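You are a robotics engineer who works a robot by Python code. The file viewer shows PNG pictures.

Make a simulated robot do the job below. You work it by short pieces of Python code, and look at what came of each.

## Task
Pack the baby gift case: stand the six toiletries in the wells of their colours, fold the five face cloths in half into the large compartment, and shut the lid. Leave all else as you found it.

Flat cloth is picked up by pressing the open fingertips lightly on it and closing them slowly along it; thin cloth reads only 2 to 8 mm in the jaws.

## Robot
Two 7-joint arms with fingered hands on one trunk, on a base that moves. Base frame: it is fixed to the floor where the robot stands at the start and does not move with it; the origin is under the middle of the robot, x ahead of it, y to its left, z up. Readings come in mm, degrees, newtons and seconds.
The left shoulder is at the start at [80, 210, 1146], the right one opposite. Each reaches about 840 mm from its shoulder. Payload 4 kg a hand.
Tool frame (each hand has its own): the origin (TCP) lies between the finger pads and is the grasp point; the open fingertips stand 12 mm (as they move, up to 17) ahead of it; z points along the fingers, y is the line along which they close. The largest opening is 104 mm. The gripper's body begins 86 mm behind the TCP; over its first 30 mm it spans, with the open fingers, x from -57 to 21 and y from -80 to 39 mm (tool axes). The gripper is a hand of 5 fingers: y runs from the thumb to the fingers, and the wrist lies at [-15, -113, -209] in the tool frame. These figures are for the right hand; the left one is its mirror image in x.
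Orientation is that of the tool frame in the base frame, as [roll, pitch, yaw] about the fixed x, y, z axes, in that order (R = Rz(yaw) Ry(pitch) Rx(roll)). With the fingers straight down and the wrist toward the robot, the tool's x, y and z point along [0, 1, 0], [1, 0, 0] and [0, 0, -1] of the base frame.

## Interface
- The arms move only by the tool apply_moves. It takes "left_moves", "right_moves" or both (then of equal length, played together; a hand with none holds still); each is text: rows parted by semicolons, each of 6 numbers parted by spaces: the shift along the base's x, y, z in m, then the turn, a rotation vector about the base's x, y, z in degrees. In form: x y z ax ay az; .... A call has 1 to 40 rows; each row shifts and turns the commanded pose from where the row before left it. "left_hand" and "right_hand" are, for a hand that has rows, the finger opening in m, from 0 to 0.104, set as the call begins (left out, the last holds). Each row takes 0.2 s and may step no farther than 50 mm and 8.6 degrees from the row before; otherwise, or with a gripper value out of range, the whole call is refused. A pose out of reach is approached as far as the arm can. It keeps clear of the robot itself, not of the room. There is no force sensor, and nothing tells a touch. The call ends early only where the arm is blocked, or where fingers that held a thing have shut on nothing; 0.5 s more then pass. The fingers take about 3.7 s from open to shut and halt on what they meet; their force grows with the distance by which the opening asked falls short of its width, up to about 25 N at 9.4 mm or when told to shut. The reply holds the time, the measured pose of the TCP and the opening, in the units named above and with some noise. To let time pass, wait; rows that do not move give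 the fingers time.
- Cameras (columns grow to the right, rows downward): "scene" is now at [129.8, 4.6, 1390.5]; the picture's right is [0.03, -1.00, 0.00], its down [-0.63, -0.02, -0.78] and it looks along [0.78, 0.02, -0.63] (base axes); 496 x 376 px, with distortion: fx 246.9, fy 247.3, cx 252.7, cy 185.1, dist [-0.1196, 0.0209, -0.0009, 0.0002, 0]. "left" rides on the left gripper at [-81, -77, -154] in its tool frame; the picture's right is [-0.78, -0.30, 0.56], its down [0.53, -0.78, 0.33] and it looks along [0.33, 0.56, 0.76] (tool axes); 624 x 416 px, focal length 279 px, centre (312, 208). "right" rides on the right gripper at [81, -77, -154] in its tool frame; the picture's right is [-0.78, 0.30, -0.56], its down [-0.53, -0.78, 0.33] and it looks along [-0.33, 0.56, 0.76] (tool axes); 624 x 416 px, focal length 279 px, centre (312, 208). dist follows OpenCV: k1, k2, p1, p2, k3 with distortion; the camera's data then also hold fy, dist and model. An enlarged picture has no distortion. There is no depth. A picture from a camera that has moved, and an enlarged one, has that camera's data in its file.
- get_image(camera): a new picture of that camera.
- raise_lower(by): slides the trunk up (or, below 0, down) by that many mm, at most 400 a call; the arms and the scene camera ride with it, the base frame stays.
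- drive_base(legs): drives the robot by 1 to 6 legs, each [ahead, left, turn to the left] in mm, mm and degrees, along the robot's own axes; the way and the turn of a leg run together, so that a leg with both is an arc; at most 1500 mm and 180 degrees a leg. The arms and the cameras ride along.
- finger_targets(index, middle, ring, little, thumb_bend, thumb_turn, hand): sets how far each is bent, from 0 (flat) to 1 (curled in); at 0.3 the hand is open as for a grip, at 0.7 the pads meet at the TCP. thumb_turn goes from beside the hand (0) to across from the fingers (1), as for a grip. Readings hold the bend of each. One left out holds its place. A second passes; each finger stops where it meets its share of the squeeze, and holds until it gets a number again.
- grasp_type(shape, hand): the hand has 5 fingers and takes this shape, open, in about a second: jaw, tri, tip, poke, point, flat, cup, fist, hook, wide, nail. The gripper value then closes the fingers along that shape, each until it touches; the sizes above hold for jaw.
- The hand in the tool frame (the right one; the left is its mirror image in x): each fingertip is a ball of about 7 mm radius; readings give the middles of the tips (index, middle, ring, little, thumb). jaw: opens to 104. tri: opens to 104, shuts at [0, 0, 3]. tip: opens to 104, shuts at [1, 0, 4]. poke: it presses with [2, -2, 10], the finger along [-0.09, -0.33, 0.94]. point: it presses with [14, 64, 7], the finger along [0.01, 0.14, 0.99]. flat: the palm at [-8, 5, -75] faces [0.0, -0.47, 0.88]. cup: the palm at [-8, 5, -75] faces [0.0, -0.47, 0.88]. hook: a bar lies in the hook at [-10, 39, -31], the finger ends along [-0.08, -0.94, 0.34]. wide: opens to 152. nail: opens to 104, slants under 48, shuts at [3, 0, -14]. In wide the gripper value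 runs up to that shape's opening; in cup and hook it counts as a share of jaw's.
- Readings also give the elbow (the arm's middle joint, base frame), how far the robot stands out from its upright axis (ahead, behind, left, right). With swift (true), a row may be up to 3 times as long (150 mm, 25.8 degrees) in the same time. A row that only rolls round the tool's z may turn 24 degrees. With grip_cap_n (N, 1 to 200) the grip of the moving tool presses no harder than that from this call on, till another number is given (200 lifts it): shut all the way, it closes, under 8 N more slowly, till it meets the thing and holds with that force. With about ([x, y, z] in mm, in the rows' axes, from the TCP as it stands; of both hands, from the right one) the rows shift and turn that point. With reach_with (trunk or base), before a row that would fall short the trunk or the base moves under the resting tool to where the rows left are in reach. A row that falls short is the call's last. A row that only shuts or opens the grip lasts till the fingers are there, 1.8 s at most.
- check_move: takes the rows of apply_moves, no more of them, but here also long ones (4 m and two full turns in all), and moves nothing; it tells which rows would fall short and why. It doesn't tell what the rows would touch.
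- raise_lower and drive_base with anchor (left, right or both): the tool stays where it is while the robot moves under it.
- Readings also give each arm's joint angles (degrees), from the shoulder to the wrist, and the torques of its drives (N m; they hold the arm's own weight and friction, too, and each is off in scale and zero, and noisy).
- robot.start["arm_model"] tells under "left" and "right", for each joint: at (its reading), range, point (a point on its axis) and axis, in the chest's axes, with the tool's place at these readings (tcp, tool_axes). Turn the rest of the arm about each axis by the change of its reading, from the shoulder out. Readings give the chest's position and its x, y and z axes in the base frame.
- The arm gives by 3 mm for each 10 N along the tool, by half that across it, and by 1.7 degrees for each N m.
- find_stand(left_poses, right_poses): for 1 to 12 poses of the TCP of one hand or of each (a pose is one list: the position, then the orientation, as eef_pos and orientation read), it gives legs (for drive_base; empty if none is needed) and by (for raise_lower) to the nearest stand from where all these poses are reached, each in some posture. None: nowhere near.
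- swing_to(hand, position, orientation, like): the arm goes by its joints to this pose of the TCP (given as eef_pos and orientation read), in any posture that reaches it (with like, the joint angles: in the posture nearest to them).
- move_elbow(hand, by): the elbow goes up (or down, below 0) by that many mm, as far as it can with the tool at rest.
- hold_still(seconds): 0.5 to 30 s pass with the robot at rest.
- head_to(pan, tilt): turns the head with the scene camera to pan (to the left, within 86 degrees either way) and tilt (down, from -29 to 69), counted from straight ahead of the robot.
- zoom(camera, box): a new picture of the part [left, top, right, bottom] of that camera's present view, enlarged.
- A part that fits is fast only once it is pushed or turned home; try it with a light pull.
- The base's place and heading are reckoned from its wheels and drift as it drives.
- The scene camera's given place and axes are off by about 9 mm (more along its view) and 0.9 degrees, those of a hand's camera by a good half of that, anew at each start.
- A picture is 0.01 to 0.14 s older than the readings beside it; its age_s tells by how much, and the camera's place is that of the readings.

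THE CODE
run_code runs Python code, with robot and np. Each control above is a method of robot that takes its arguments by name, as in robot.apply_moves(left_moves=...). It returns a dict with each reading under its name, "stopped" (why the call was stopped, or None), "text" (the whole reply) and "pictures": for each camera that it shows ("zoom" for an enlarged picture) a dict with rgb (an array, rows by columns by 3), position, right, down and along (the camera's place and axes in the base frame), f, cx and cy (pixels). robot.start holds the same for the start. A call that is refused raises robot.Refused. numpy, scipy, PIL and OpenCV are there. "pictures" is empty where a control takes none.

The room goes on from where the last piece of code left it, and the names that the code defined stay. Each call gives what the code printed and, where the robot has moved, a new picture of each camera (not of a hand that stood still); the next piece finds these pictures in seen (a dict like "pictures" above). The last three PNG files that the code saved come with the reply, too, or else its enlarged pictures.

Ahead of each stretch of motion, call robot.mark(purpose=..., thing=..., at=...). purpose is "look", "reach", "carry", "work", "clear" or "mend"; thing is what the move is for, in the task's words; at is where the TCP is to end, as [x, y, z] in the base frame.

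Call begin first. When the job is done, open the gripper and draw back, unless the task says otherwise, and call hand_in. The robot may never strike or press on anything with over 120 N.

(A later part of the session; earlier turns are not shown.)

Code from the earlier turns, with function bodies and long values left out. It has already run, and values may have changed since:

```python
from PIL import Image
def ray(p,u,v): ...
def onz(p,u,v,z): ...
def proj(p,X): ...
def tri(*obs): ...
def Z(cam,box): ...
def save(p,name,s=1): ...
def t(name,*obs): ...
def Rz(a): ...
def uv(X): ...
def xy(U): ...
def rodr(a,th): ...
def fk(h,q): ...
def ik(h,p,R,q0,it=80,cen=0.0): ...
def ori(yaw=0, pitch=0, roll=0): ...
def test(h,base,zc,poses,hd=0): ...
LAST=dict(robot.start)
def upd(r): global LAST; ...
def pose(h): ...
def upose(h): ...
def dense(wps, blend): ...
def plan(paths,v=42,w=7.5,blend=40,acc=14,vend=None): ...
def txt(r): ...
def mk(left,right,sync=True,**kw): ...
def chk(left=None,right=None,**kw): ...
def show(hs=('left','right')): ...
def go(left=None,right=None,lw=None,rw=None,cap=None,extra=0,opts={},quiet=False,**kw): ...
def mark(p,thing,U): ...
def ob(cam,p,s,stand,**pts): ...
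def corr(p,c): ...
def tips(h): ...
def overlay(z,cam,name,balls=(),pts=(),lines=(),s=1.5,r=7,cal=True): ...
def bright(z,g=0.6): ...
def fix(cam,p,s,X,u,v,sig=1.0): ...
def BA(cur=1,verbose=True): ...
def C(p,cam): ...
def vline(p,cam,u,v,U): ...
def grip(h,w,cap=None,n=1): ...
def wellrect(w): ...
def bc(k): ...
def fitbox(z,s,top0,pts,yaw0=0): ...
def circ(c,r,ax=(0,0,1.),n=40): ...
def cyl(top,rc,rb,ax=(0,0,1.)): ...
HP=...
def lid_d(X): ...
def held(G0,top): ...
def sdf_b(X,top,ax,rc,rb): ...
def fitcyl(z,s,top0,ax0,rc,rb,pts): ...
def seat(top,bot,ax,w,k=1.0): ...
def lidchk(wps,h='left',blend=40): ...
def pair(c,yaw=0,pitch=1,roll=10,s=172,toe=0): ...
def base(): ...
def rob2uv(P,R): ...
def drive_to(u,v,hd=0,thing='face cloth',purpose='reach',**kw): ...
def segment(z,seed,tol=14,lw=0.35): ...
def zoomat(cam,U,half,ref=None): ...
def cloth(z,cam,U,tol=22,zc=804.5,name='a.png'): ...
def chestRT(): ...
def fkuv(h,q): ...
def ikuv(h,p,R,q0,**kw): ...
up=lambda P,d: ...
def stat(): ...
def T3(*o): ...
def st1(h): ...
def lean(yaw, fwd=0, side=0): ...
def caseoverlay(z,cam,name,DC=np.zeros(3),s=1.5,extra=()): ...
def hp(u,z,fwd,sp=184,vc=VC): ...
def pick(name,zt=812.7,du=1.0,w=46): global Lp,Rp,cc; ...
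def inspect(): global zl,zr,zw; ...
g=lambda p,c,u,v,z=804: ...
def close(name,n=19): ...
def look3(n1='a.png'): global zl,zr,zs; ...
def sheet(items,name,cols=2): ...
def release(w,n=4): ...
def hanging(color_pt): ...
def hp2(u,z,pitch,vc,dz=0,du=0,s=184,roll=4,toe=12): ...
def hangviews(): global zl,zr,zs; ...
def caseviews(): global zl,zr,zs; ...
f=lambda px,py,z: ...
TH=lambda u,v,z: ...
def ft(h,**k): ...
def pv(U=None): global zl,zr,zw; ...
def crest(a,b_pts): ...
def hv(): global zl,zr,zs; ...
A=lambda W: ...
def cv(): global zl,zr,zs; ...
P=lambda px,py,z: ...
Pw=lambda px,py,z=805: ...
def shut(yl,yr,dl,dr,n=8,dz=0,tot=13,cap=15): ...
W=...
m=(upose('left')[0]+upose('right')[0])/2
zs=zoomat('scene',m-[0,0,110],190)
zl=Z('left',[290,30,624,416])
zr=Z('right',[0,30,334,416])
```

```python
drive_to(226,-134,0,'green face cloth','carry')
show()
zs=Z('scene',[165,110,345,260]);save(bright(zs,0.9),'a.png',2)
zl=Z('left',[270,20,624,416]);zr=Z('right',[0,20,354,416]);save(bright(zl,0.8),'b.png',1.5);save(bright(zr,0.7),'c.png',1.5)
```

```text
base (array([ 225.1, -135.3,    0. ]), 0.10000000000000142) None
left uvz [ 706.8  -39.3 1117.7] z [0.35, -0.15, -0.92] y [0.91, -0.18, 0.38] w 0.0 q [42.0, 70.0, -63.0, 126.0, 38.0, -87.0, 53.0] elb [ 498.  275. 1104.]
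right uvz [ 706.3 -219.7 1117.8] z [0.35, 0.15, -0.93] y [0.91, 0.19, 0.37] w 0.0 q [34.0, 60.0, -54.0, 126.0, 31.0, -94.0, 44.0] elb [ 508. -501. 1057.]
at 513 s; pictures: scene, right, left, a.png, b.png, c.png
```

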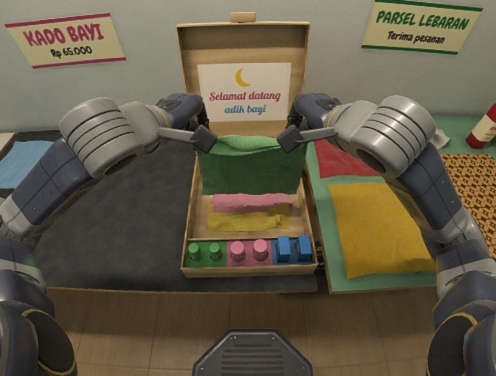

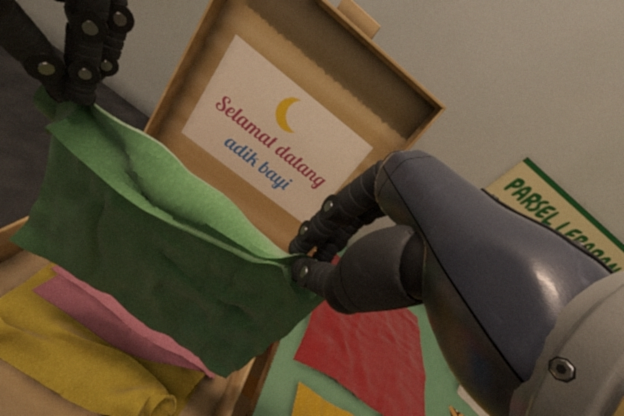

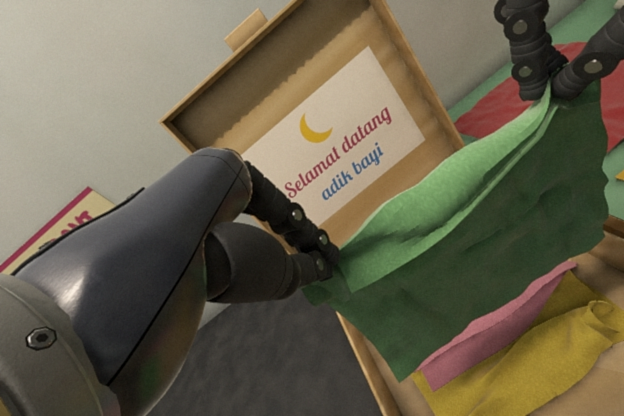

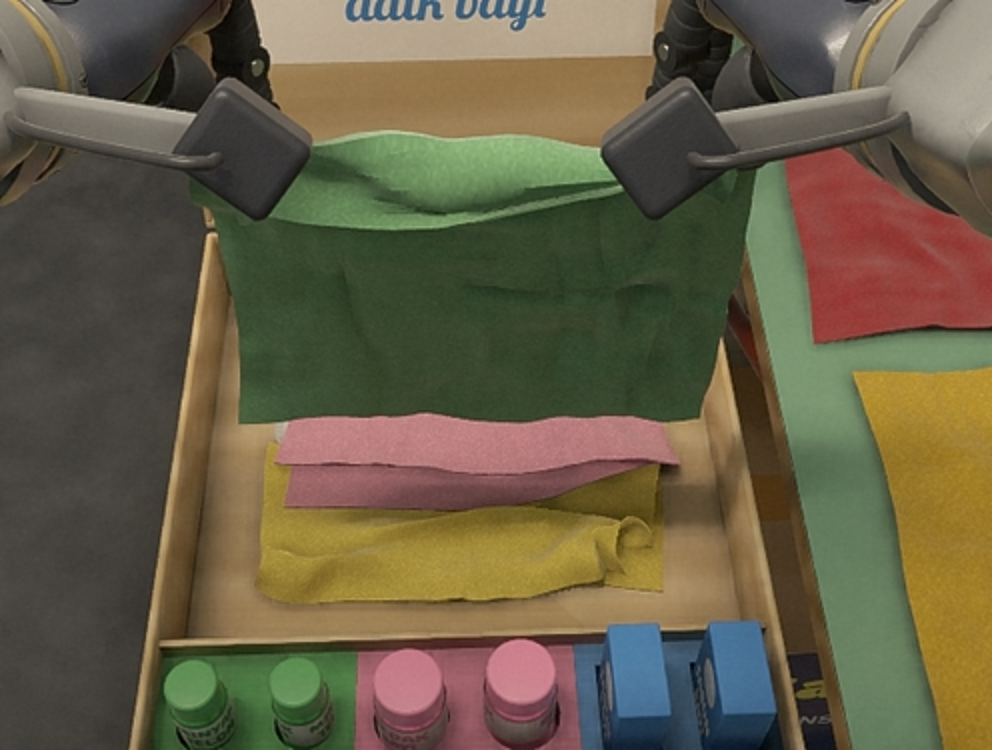

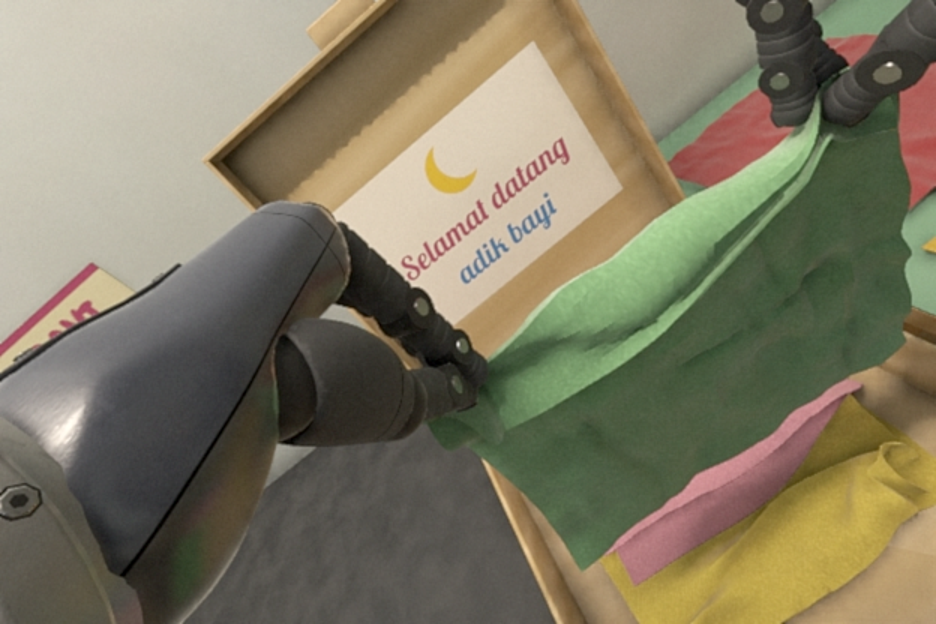

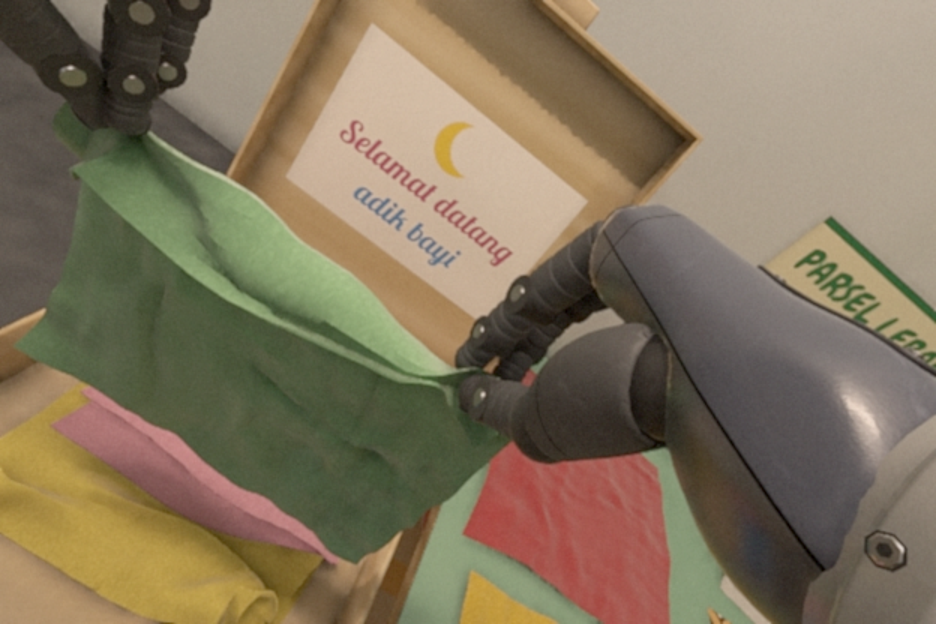

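```python
P=lambda x,y,z:uv(onz(C(zs,'scene'),x/2,y/2,z)).round(0)
print('left rim outer/inner',P(143,650,865),P(158,650,865),P(206,237,865),P(217,237,865))
print('right rim inner/outer',P(766,625,865),P(779,625,865),P(724,360,865),P(733,360,865))
print('divider',P(162,643,855),P(600,632,855))
print('floor left',P(190,630,806),P(215,400,806),'right',P(737,600,806))
print('pink low left',T3((zs,'scene',2,286,507),(zl,'left',1.5,635,584),(zr,'right',1.5,52,425)))
print('pink top left',T3((zs,'scene',2,277,463),(zl,'left',1.5,612,549),(zr,'right',1.5,84,391)))
print('pink top right',T3((zs,'scene',2,678,464),(zl,'left',1.5,863,385),(zr,'right',1.5,338,562)))
print('yellow curl',T3((zs,'scene',2,634,518),(zl,'left',1.5,893,443),(zr,'right',1.5,262,592)))
print('yellow front',P(275,600,808),P(663,590,808))
print('green corners',T3((zs,'scene',2,240,423),(zl,'left',1.5,583,570),(zr,'right',1.5,15,352)),T3((zs,'scene',2,700,421),(zl,'left',1.5,904,337),(zr,'right',1.5,350,562)))
```

```text
left rim outer/inner [603.  36. 865.] [603.  29. 865.] [898.  45. 865.] [898.  38. 865.]
right rim inner/outer [ 615. -286.  865.] [ 615. -293.  865.] [ 792. -286.  865.] [ 792. -292.  865.]
divider [611.  30. 855.] [ 617. -201.  855.]
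floor left [642.  30. 806.] [806.  38. 806.] right [ 660. -287.  806.]
pink low left (array([722.6, -17.5, 810.1]), [1.0, 0.9, 0.8])
pink top left (array([746.2, -14.9, 825.3]), [3.3, 3.9, 1.4])
pink top right (array([ 750.5, -260.5,  813.8]), [0.7, 1.2, 1.8])
yellow curl (array([ 695.1, -222. ,  844.4]), [4.3, 2.3, 5.1])
yellow front [660. -18. 808.] [ 666. -244.  808.]
green corners (array([702.4, -11. , 924.5]), [0.9, 1.3, 2.1]) (array([ 709.6, -251.8,  920.6]), [3.8, 3.4, 4.6])
at 513 s; pictures: none, as the robot has not moved
```

```python
vc=-128
W=[hp2(710,1030,20,vc,dz=-4,s=180,roll=4,toe=13),hp2(716,1003,20,vc,dz=-4,s=180,roll=4,toe=13),hp2(770,952,18,vc,dz=-4,s=180,roll=4,toe=13),hp2(820,905,14,vc,dz=-4,s=180,roll=4,toe=13)]
Lw=[w[0] for w in W];Rw=[w[1] for w in W]
lidchk(Lw,'left');lidchk(Rw,'right')
chk(Lw,Rw)
W2=[hp2(780,893,2,vc,dz=-2,s=180,roll=4,toe=13),hp2(744,865,-8,vc,s=180,roll=4,toe=13),hp2(738,848,-12,vc,s=180,roll=4,toe=13)]
chk(Lw+[w[0] for w in W2],Rw+[w[1] for w in W2])
for w in W+W2:
    out=[]
    for h,(p,R) in zip(('left','right'),w):
        H=HP*([1,1,1] if h=='left' else [-1,1,1]);X=p+H@R.T
        low=X[X[:,2]<872]
        cam=p+R@np.array([-81 if h=='left' else 81,-77,-154]);out.append(cam)
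        print(h,p.round(0),'low v range',(low[:,1].min().round(0),low[:,1].max().round(0)) if len(low) else None,end=' | ')
    print('cams',np.linalg.norm(out[0]-out[1]).round(0))
```

```text
lid clearance 54 at [820. -38. 903.]
lid clearance 55 at [ 820. -218.  907.]
9 rows: every row is in reach
left fingertips at the last pose, as now bent (base frame): [[777.0, 256.0, 901.0], [784.0, 272.0, 899.0], [753.0, 291.0, 965.0], [749.0, 303.0, 967.0], [773.0, 265.0, 898.0]]
right fingertips at the last pose, as now bent (base frame): [[843.0, 109.0, 904.0], [854.0, 94.0, 905.0], [843.0, 63.0, 968.0], [849.0, 52.0, 971.0], [837.0, 96.0, 902.0]]
12 rows: every row is in reach
left fingertips at the last pose, as now bent (base frame): [[699.0, 225.0, 846.0], [705.0, 241.0, 840.0], [706.0, 265.0, 912.0], [704.0, 277.0, 915.0], [695.0, 235.0, 845.0]]
right fingertips at the last pose, as now bent (base frame): [[765.0, 78.0, 843.0], [777.0, 63.0, 843.0], [792.0, 49.0, 911.0], [799.0, 39.0, 915.0], [760.0, 65.0, 846.0]]
left [ 710.  -38. 1028.] low v range None | right [ 710. -218. 1032.] low v range None | cams 95.0
left [ 716.  -38. 1001.] low v range None | right [ 716. -218. 1005.] low v range None | cams 95.0
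left [770. -38. 950.] low v range None | right [ 770. -218.  954.] low v range None | cams 94.0
left [820. -38. 903.] low v range None | right [ 820. -218.  907.] low v range None | cams 91.0
left [780. -38. 892.] low v range None | right [ 780. -218.  894.] low v range None | cams 80.0
left [744. -38. 865.] low v range (np.float64(-57.0), np.float64(-28.0)) | right [ 744. -218.  865.] low v range (np.float64(-228.0), np.float64(-199.0)) | cams 69.0
left [738. -38. 848.] low v range (np.float64(-57.0), np.float64(8.0)) | right [ 738. -218.  848.] low v range (np.float64(-264.0), np.float64(-199.0)) | cams 65.0
at 513 s; pictures: scene
```

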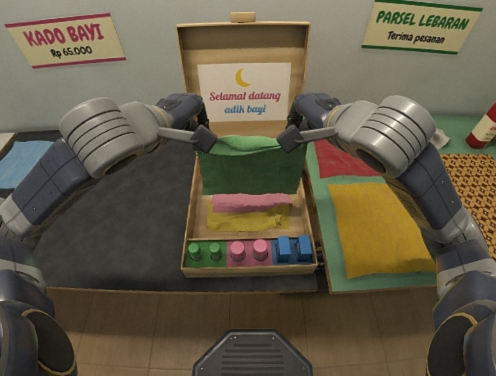

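```python
g=dict(s=180,roll=4,toe=13)
W=[hp2(718,1040,20,vc,dz=-4,**g),hp2(724,1003,20,vc,dz=-4,**g),hp2(777,952,18,vc,dz=-4,**g),hp2(827,906,14,vc,dz=-4,**g)]
mark('work','green face cloth',W[-1][0][0])
go([w[0] for w in W],[w[1] for w in W],v=24,acc=10,vend=8,extra=1)
cv()
```

```text
left uvz [826.7 -41.  904.5] z [0.22, -0.12, -0.97] y [0.95, -0.2, 0.24] w 0.0 q [40.0, 54.0, -83.0, 90.0, 25.0, -52.0, 43.0] elb [ 476.  244. 1038.]
right uvz [ 826.9 -220.6  908.2] z [0.22, 0.12, -0.97] y [0.95, 0.2, 0.24] w 0.0 q [35.0, 45.0, -71.0, 90.0, 21.0, -57.0, 34.0] elb [ 464. -482.  999.]
at 516 s; pictures: scene, right, left, a.png, b.png, c.png
```

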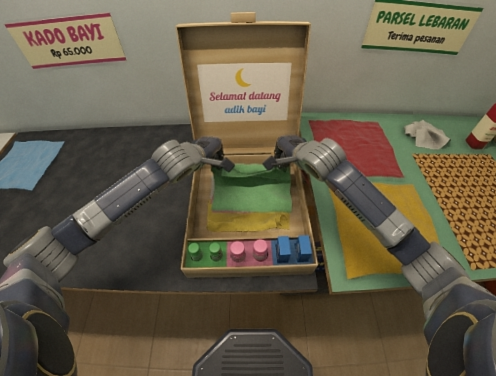

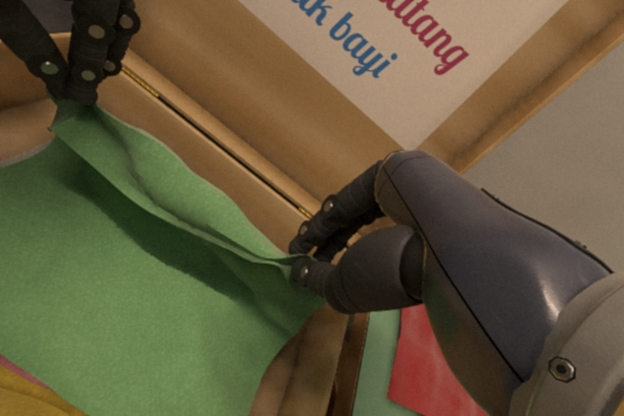

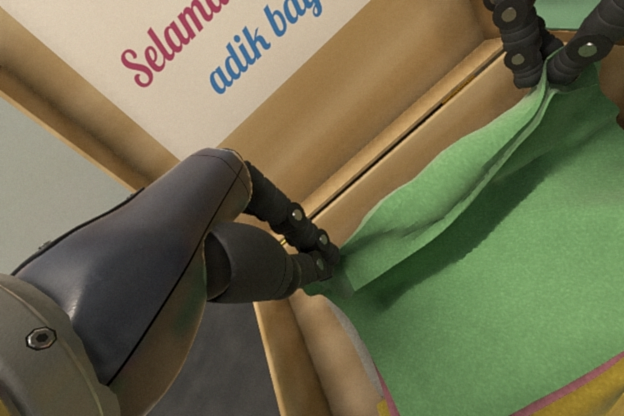

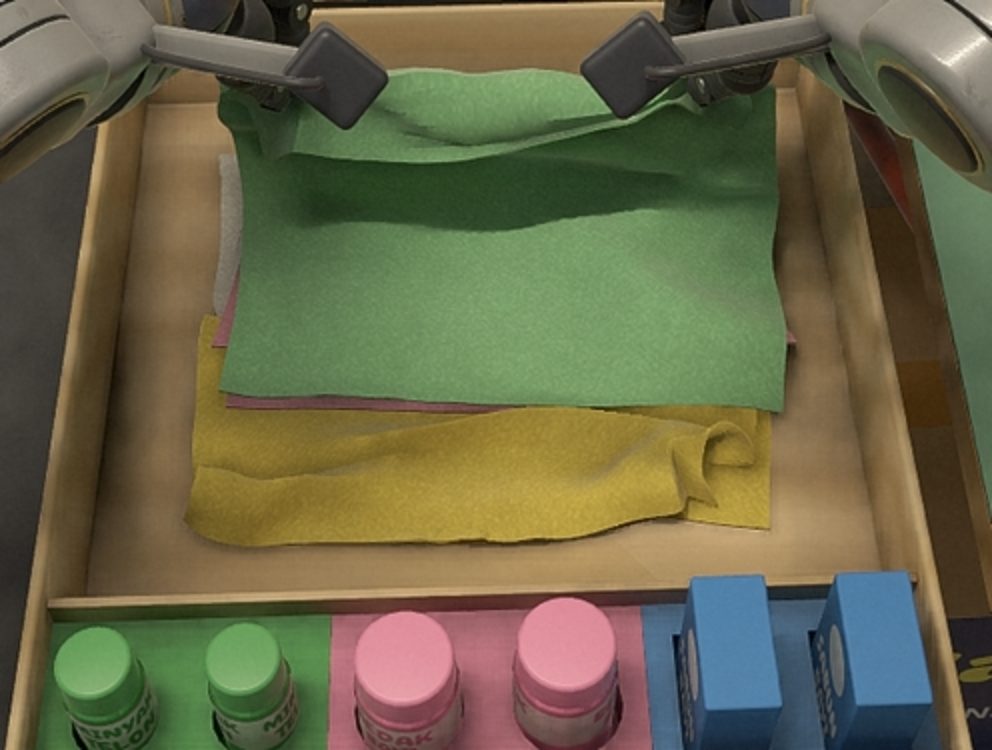

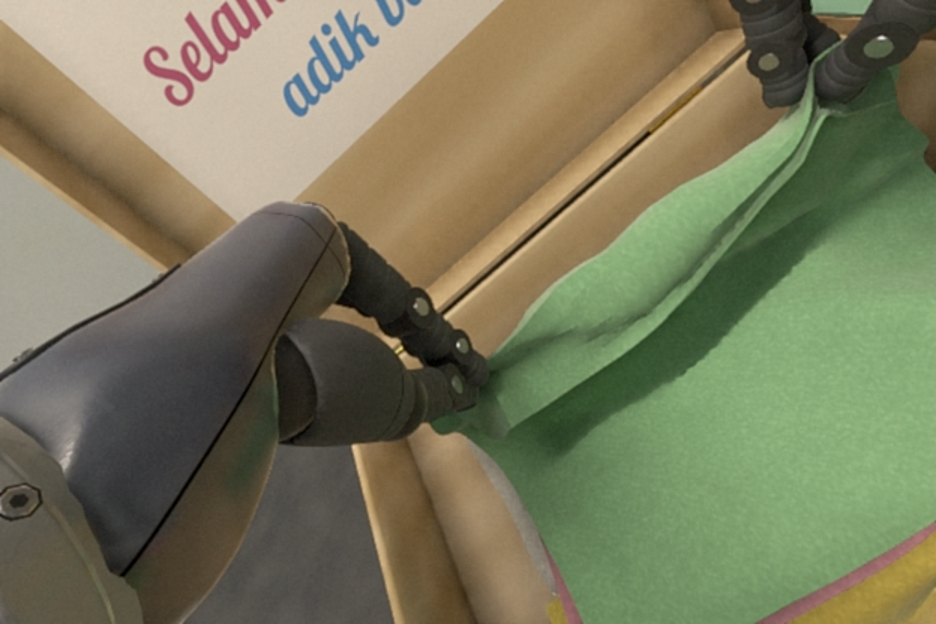

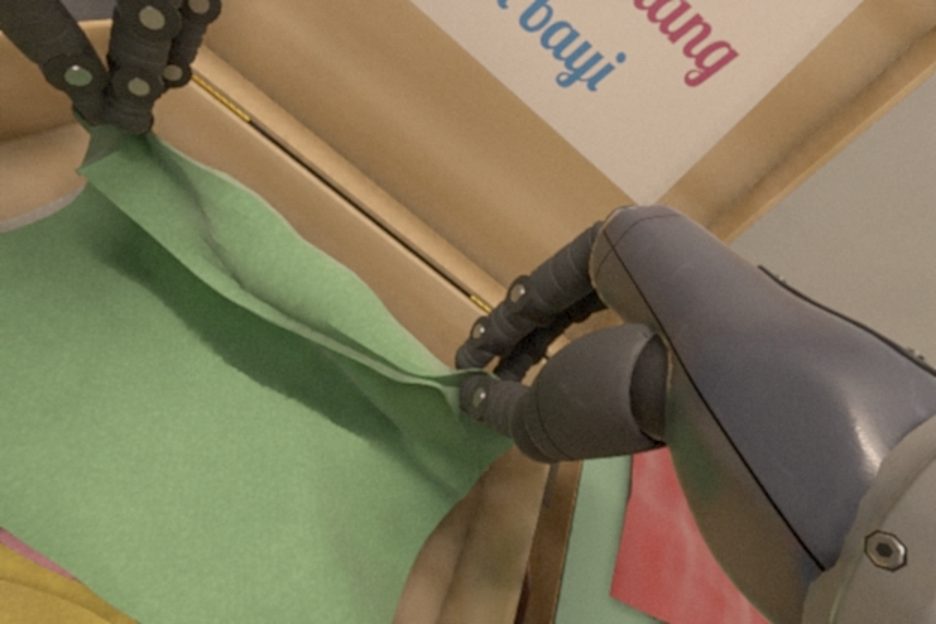

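```python
P=lambda x,y,z:uv(onz(C(zs,'scene'),x/2,y/2,z)).round(0)
print('front corners',P(219,391,814),P(783,411,814),'mid',P(500,405,816))
print('right edge',P(787,335,818),P(773,260,824),P(779,205,830))
print('left edge',P(232,330,822),P(240,250,826),P(243,190,830))
print('flap left',T3((zs,'scene',2,293,152),(zl,'left',1.5,506,432),(zr,'right',1.5,80,170)))
print('flap right',T3((zs,'scene',2,697,107),(zl,'left',1.5,828,110),(zr,'right',1.5,455,402)))
print(upose('left')[0],upose('right')[0],base())
z1=zoomat('scene',np.array([810,-25,880]),45);z2=zoomat('scene',np.array([810,-235,880]),45)
a=np.hstack([np.array(Image.fromarray(bright(z,0.8)['rgb']).resize((620,560),Image.BICUBIC)) for z in(z1,z2)]);save(a,'a.png')
z3=Z('left',[380,200,520,330]);save(bright(z3,0.7),'b.png',1.5);z4=Z('right',[240,200,380,330]);save(bright(z4,0.6),'c.png',1.5)
```

```text
front corners [727. -14. 814.] [ 717. -253.  814.] mid [ 719. -134.  816.]
right edge [ 752. -258.  818.] [ 788. -255.  824.] [ 815. -259.  830.]
left edge [753. -18. 822.] [793. -18. 826.] [824. -17. 830.]
flap left (array([810.3, -43.9, 873.9]), [1.4, 1.6, 0.4])
flap right (array([ 821.1, -216.9,  891.4]), [1.4, 1.5, 1.1])
[826.7 -41.  904.5] [ 826.9 -220.6  908.2] (array([ 225.1, -135.9,    0. ]), 0.10000000000000142)
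at 516 s; pictures: a.png, b.png, c.png
```

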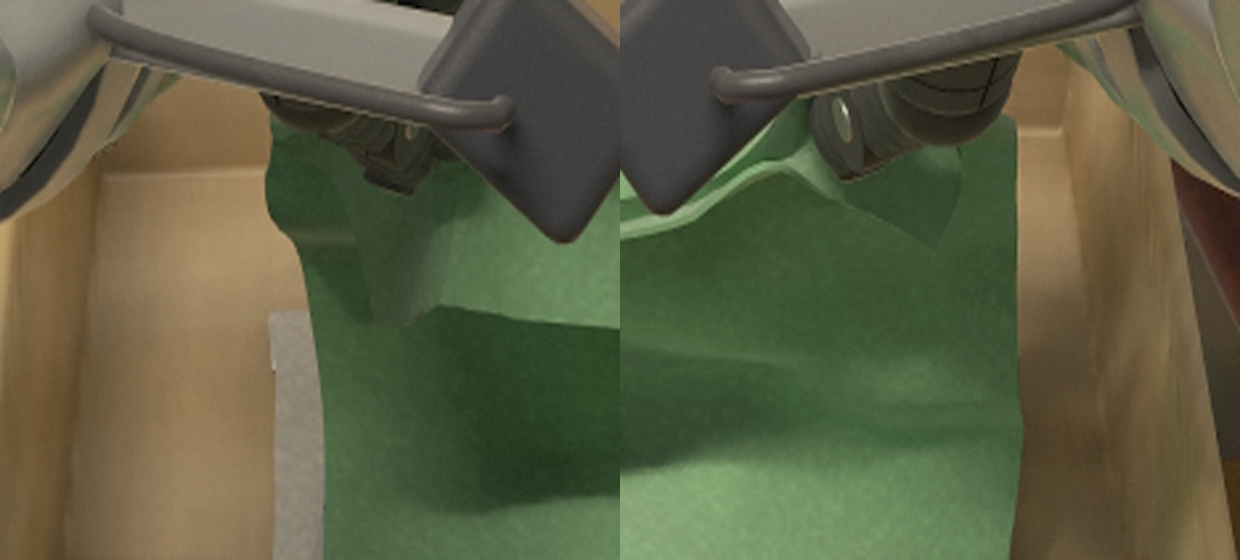

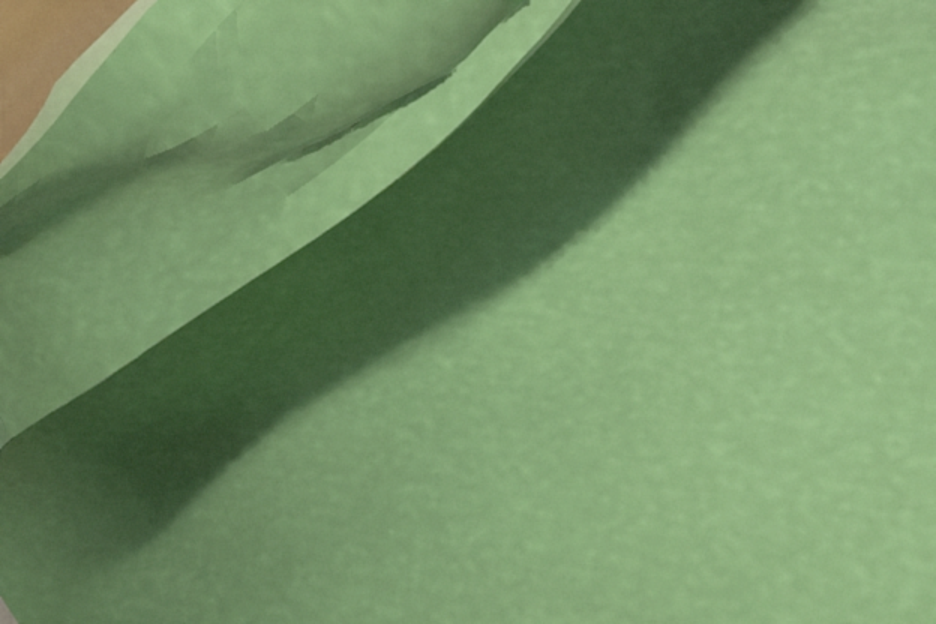

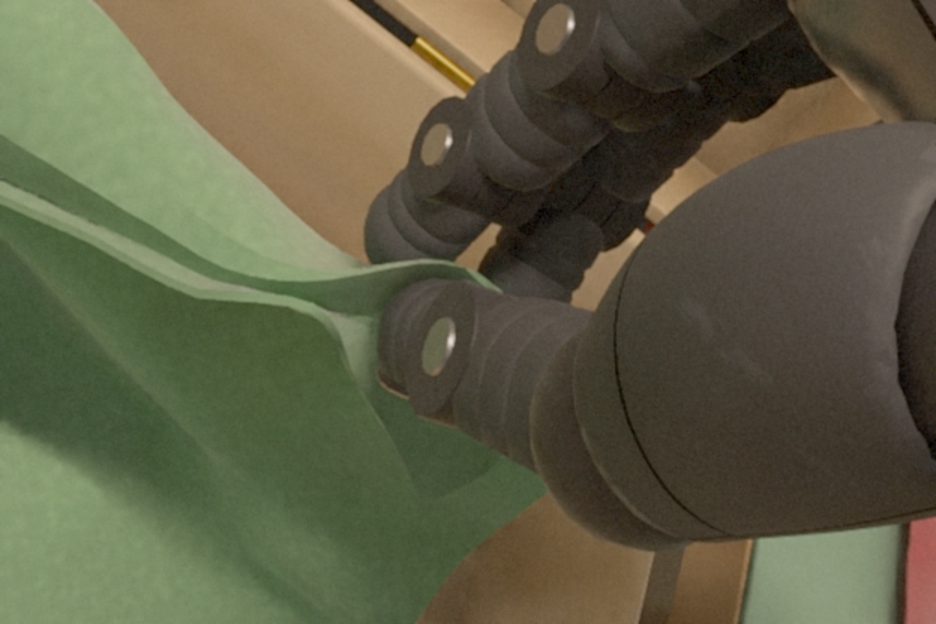

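```python
vc=-132
W=[hp2(836,898,12,vc,dz=-3,du=4,**g),hp2(796,888,0,vc,dz=-3,du=10,**g),hp2(767,868,-8,vc,dz=-2,du=13,**g),hp2(754,851,-12,vc,du=14,**g)]
lidchk([w[0] for w in W],'left')
mark('work','green face cloth',W[-1][0][0])
go([w[0] for w in W],[w[1] for w in W],v=18,acc=8,vend=6,extra=1,blend=[4,20,15])
cv()
```

```text
lid clearance 39 at [833.6 -41.8 898. ]
left uvz [760.3 -42.1 851.1] z [-0.21, -0.02, -0.98] y [0.95, -0.23, -0.2] w 0.0 q [34.0, 59.0, -83.0, 83.0, 47.0, -69.0, 37.0] elb [ 505.  233. 1058.]
right uvz [ 746.2 -221.8  850.6] z [-0.22, 0.02, -0.98] y [0.95, 0.24, -0.21] w 0.0 q [32.0, 48.0, -72.0, 86.0, 37.0, -77.0, 31.0] elb [ 480. -478. 1010.]
at 519 s; pictures: scene, right, left, a.png, b.png, c.png
```

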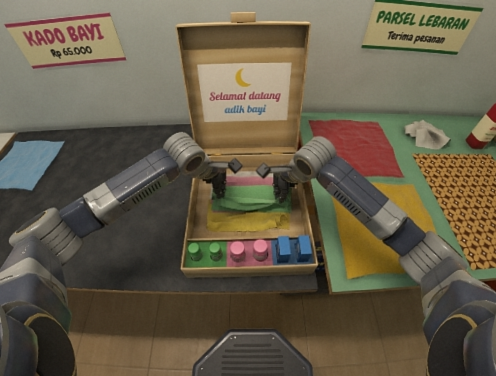

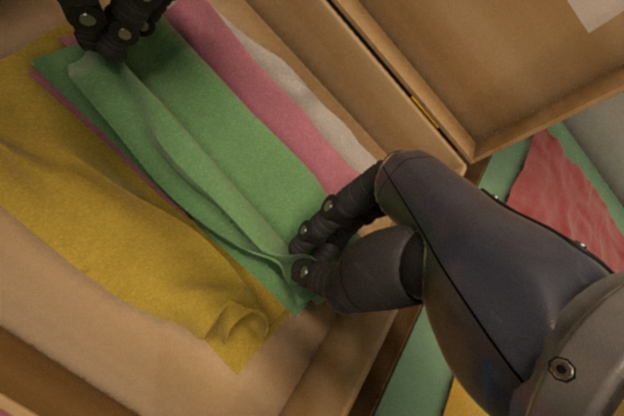

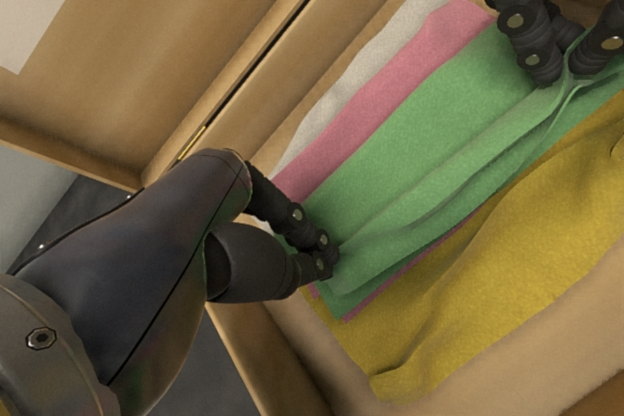

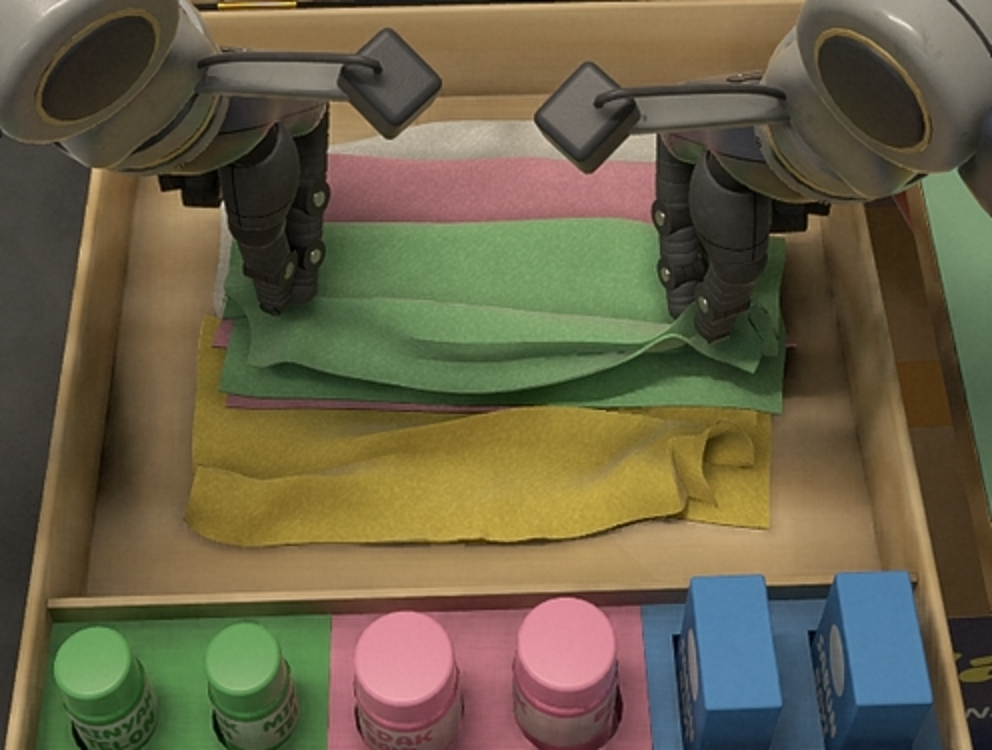

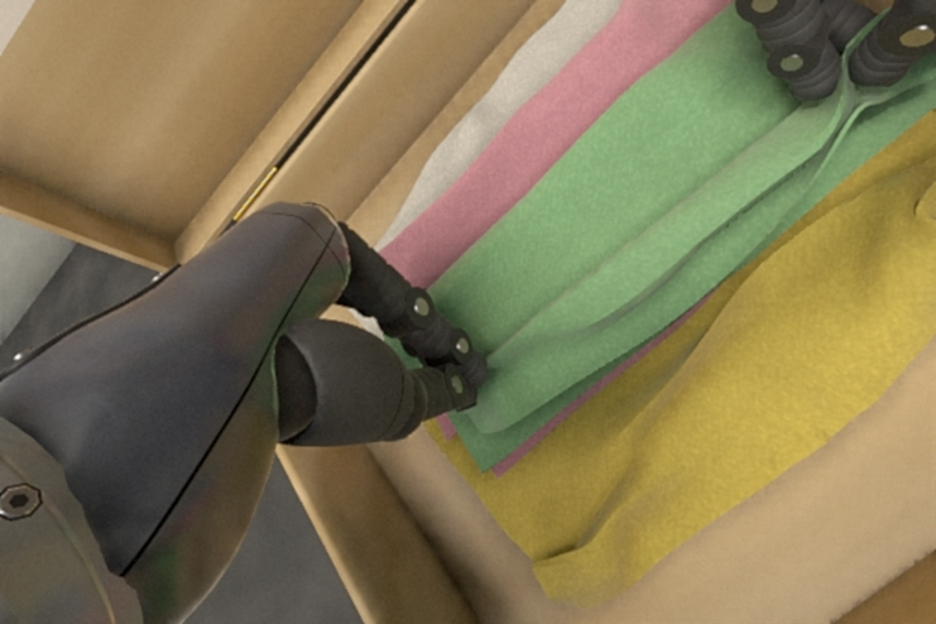

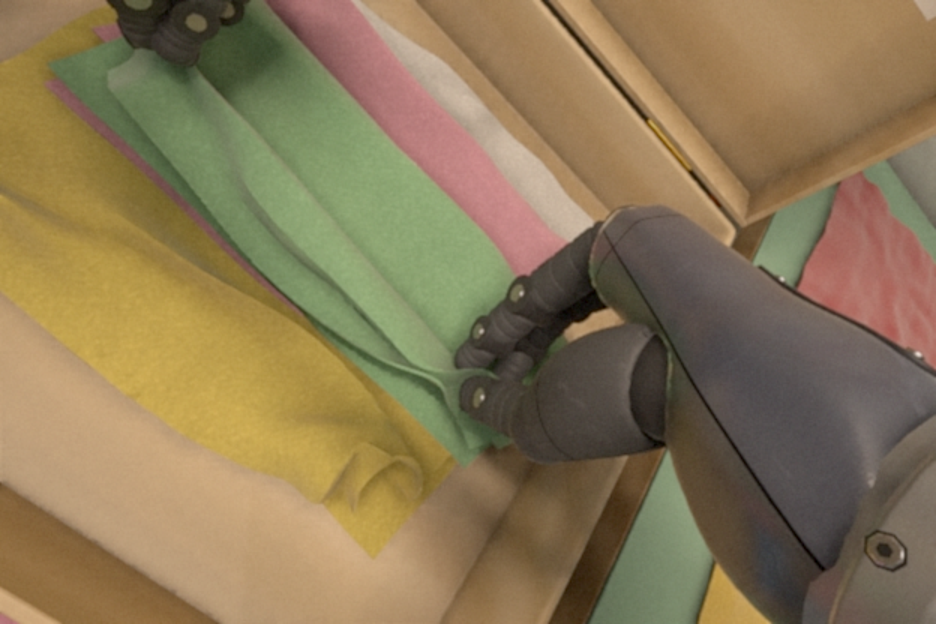

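```python
P=lambda x,y,z:uv(onz(C(zs,'scene'),x/2,y/2,z)).round(0)
print('front corners',P(219,391,814),P(783,411,814))
for z in(820,828,836):print('fold',z,P(340,222,z),P(530,218,z),P(783,238,z))
print('top left corner',T3((zs,'scene',2,256,366),(zl,'left',1.5,487,432),(zr,'right',1.5,109,78)))
print('top right corner',T3((zs,'scene',2,756,372),(zr,'right',1.5,468,450)))
print('low left',T3((zs,'scene',2,219,391),(zl,'left',1.5,484,471),(zr,'right',1.5,49,64)))
print('low right',T3((zs,'scene',2,783,411),(zr,'right',1.5,463,465)))
# fold crest by stereo of the two hand cameras
Pl=lambda x,y,z:uv(onz(C(zl,'left'),x/1.5,y/1.5,z)).round(0);Pr=lambda x,y,z:uv(onz(C(zr,'right'),x/1.5,y/1.5,z)).round(0)
for z in(820,828,836):print(z,Pl(445,273,z),Pl(620,95,z),Pl(725,10,z),Pr(268,5,z),Pr(395,145,z),Pr(512,272,z))
z1=zoomat('scene',np.array([770,-25,830]),65);z2=zoomat('scene',np.array([760,-235,830]),65)
a=np.hstack([np.array(Image.fromarray(bright(z,0.8)['rgb']).resize((620,560),Image.BICUBIC)) for z in(z1,z2)]);save(a,'a.png')
```

```text
front corners [727. -14. 814.] [ 717. -253.  814.]
fold 820 [813. -61. 820.] [ 815. -147.  820.] [ 804. -261.  820.]
fold 828 [807. -62. 828.] [ 809. -147.  828.] [ 797. -260.  828.]
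fold 836 [801. -63. 836.] [ 803. -147.  836.] [ 791. -258.  836.]
top left corner (array([739.5, -28.3, 814.9]), [0.4, 0.6, 0.3])
top right corner (array([ 723.1, -239.4,  833.1]), [1.3, 1.3])
low left (array([727.7, -14. , 813.6]), [0.3, 0.6, 0.4])
low right (array([ 721.3, -253.7,  804.4]), [1.6, 1.6])
820 [814. -64. 820.] [ 814. -183.  820.] [ 806. -237.  820.] [814. -33. 820.] [ 811. -117.  820.] [ 809. -205.  820.]
828 [810. -65. 828.] [ 810. -180.  828.] [ 802. -231.  828.] [809. -38. 828.] [ 806. -119.  828.] [ 804. -203.  828.]
836 [805. -66. 836.] [ 805. -177.  836.] [ 798. -226.  836.] [804. -44. 836.] [ 801. -121.  836.] [ 799. -202.  836.]
at 519 s; pictures: a.png
```

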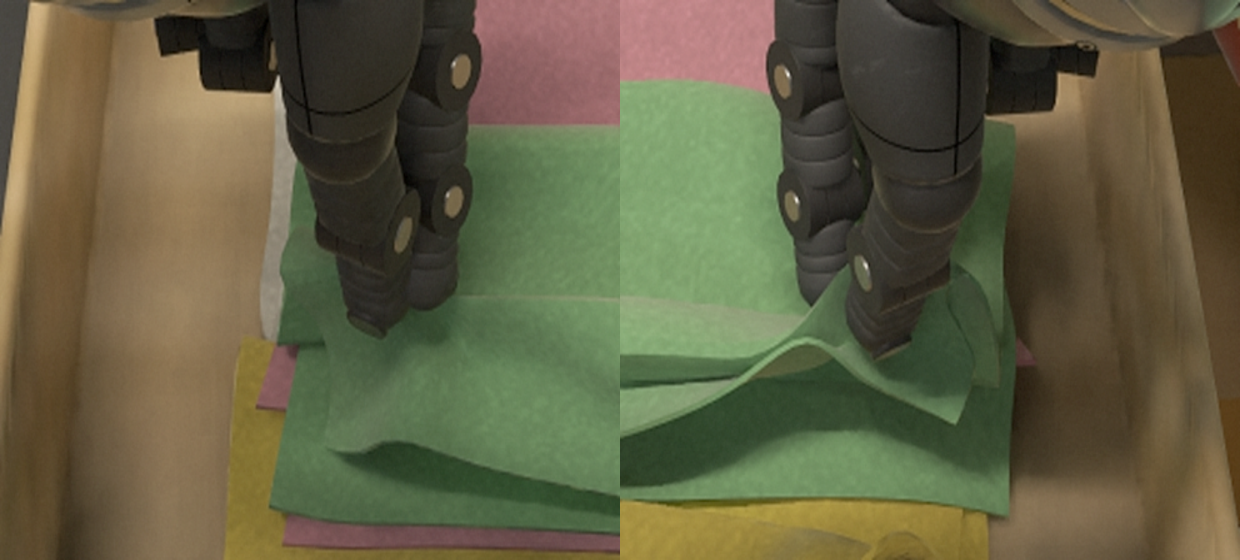

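```python
g2=dict(s=182,roll=4,toe=14)
W=[hp2(785,884,2,vc,dz=-3,du=10,**g2),hp2(850,900,20,vc,dz=-4,du=8,**g2)]
W2=[hp2(828,891,14,vc,dz=-4,du=10,**g2),hp2(801,872,6,vc,dz=-4,du=12,**g2),hp2(776,850,-4,vc,dz=-3,du=14,**g2),hp2(755,839,-16,vc,du=14,**g2)]
lidchk([w[0] for w in W+W2],'left',blend=0);lidchk([w[1] for w in W+W2],'right',blend=0)
chk([w[0] for w in W+W2],[w[1] for w in W+W2])
def rep(W,zlim=872):
  for w in W:
    out=[]
    for h,(p,R) in zip(('left','right'),w):
        H=HP*([1,1,1] if h=='left' else [-1,1,1]);X=p+H@R.T
        low=X[X[:,2]<zlim]
        cam=p+R@np.array([-81 if h=='left' else 81,-77,-154]);out.append(cam)
        print(h,p.round(0),'low v',(float(low[:,1].min().round(0)),float(low[:,1].max().round(0))) if len(low) else None,end=' | ')
    print('cams',np.linalg.norm(out[0]-out[1]).round(0))
rep(W+W2)
```

```text
lid clearance 21 at [854. -41. 898.]
lid clearance 30 at [ 846. -223.  902.]
12 rows: every row is in reach
left fingertips at the last pose, as now bent (base frame): [[723.0, 235.0, 837.0], [727.0, 250.0, 831.0], [734.0, 275.0, 901.0], [732.0, 288.0, 905.0], [717.0, 243.0, 836.0]]
right fingertips at the last pose, as now bent (base frame): [[775.0, 79.0, 833.0], [787.0, 65.0, 834.0], [807.0, 54.0, 901.0], [814.0, 44.0, 905.0], [771.0, 66.0, 838.0]]
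left [790. -41. 882.] low v None | right [ 780. -223.  886.] low v None | cams 86.0
left [854. -41. 898.] low v None | right [ 846. -223.  902.] low v None | cams 102.0
left [833. -41. 889.] low v None | right [ 823. -223.  893.] low v None | cams 98.0
left [807. -41. 870.] low v (-60.0, -31.0) | right [ 795. -223.  874.] low v (-233.0, -233.0) | cams 91.0
left [783. -41. 848.] low v (-60.0, 5.0) | right [ 769. -223.  852.] low v (-269.0, -204.0) | cams 80.0
left [762. -41. 839.] low v (-72.0, 4.0) | right [ 748. -223.  839.] low v (-268.0, -192.0) | cams 65.0
at 519 s; pictures: scene
```

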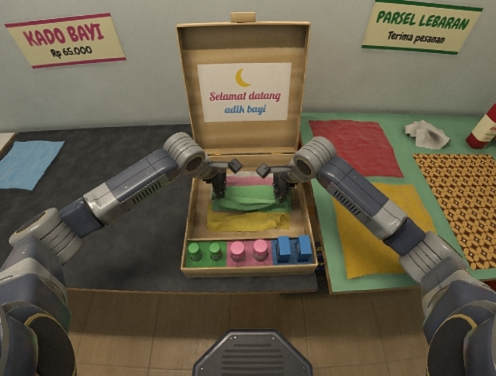

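```python
W=[hp2(785,884,2,vc,dz=-3,du=10,**g2),hp2(850,899,23,vc,dz=-4,du=8,**g2)]
mark('mend','green face cloth',W[-1][0][0])
go([w[0] for w in W],[w[1] for w in W],v=20,acc=8,vend=6,extra=1,blend=25)
cv()
```

```text
left uvz [853.9 -41.2 896.4] z [0.36, -0.16, -0.92] y [0.9, -0.2, 0.38] w 0.0 q [41.0, 50.0, -83.0, 86.0, 16.0, -40.0, 45.0] elb [ 463.  238. 1020.]
right uvz [ 846.2 -223.6  900.7] z [0.36, 0.16, -0.92] y [0.9, 0.2, 0.39] w 0.0 q [38.0, 40.0, -72.0, 88.0, 13.0, -44.0, 34.0] elb [ 441. -477.  981.]
at 521 s; pictures: scene, right, left, a.png, b.png, c.png
```

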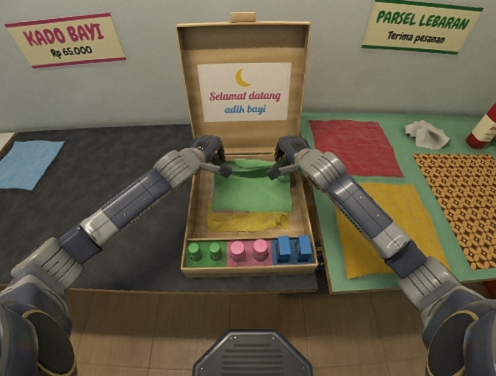

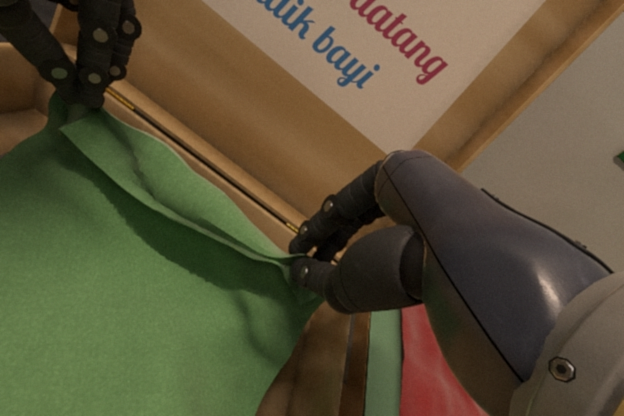

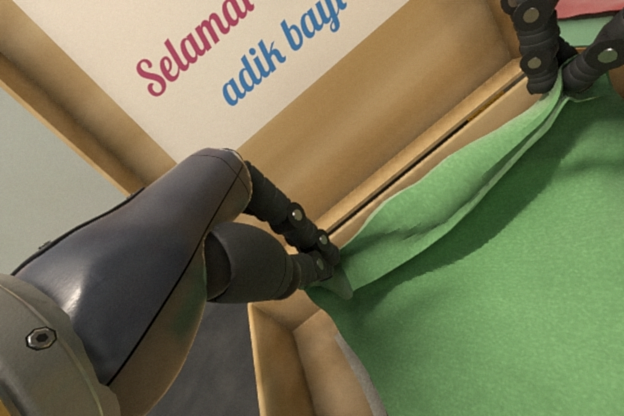

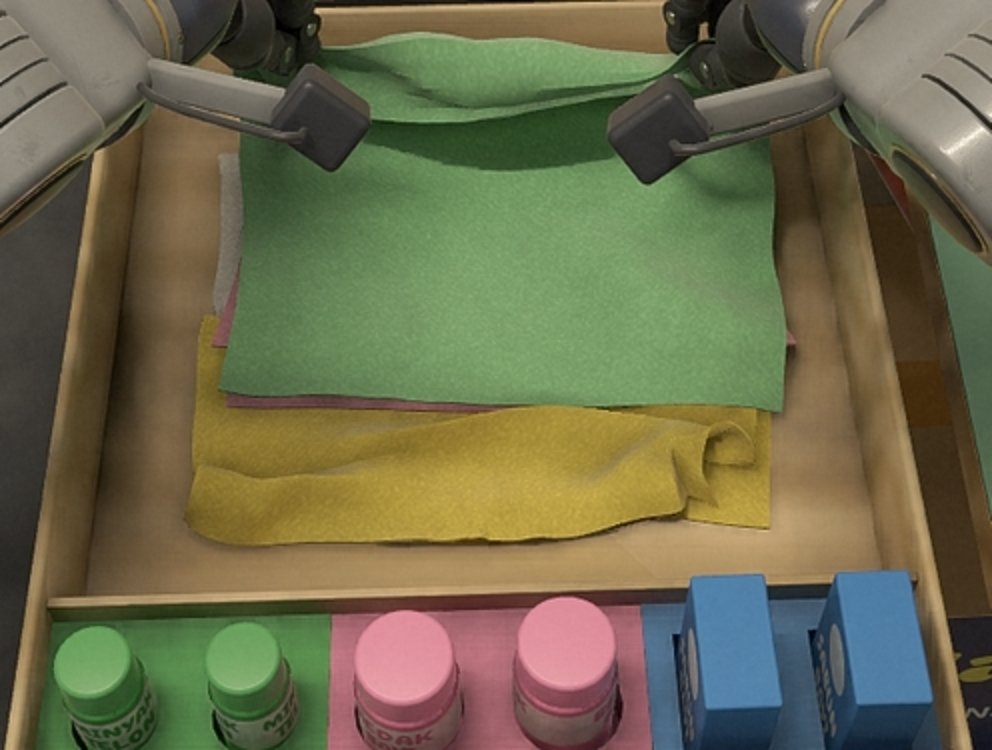

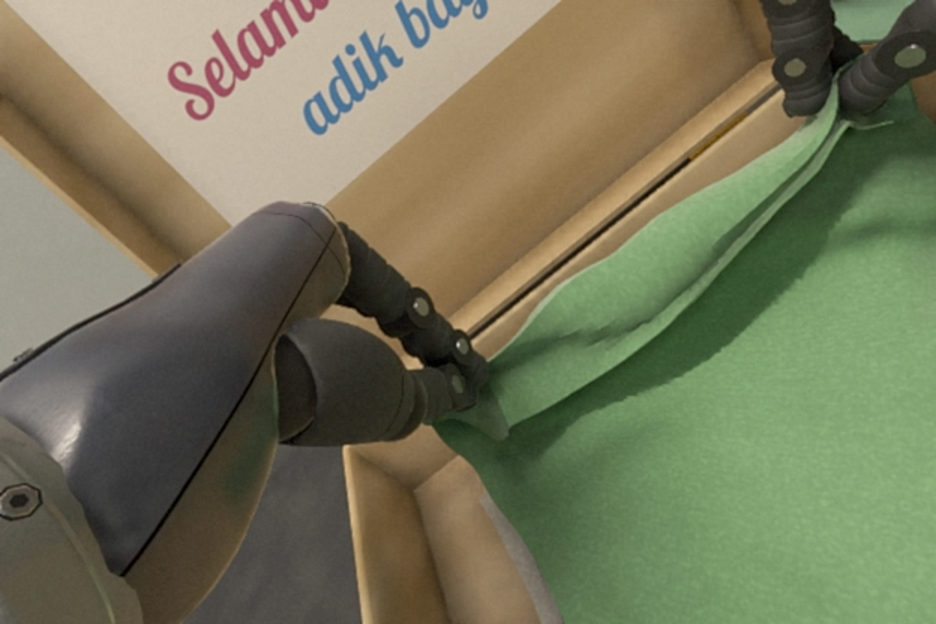

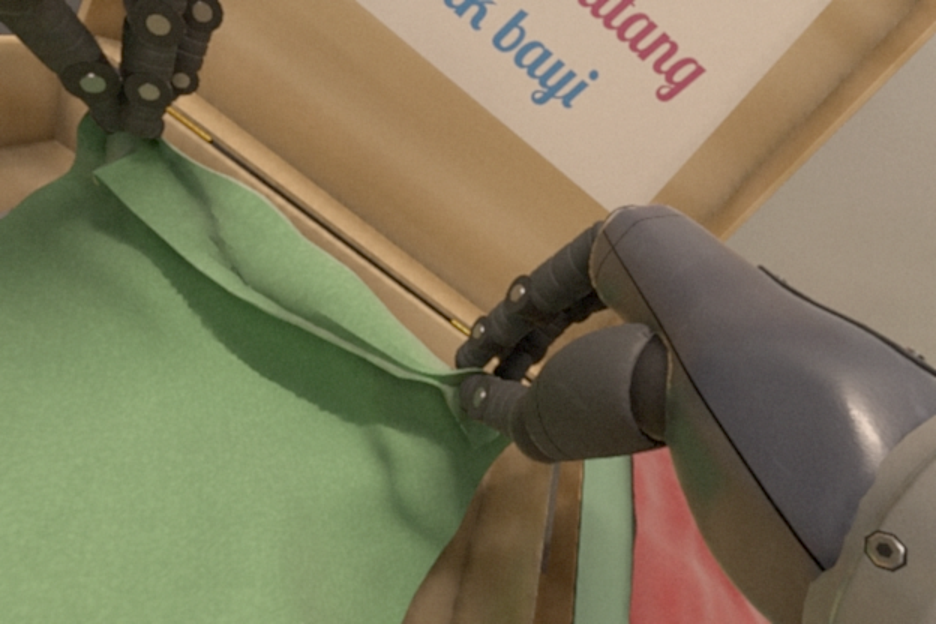

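```python
W2=[hp2(836,884,18,vc,dz=-4,du=10,**g2),hp2(803,868,8,vc,dz=-4,du=12,**g2),hp2(776,849,-4,vc,dz=-3,du=14,**g2)]
mark('work','green face cloth',W2[-1][0][0])
go([w[0] for w in W2],[w[1] for w in W2],v=16,acc=8,vend=6,extra=1,blend=12)
cv()
```

```text
left uvz [782.9 -41.  847.9] z [-0.08, -0.05, -1.0] y [0.97, -0.25, -0.07] w 0.0 q [37.0, 57.0, -85.0, 84.0, 41.0, -60.0, 37.0] elb [ 493.  239. 1051.]
right uvz [ 768.4 -222.1  850.4] z [-0.09, 0.06, -0.99] y [0.97, 0.24, -0.07] w 0.0 q [34.0, 45.0, -73.0, 87.0, 32.0, -69.0, 30.0] elb [ 466. -480. 1001.]
at 523 s; pictures: scene, right, left, a.png, b.png, c.png
```

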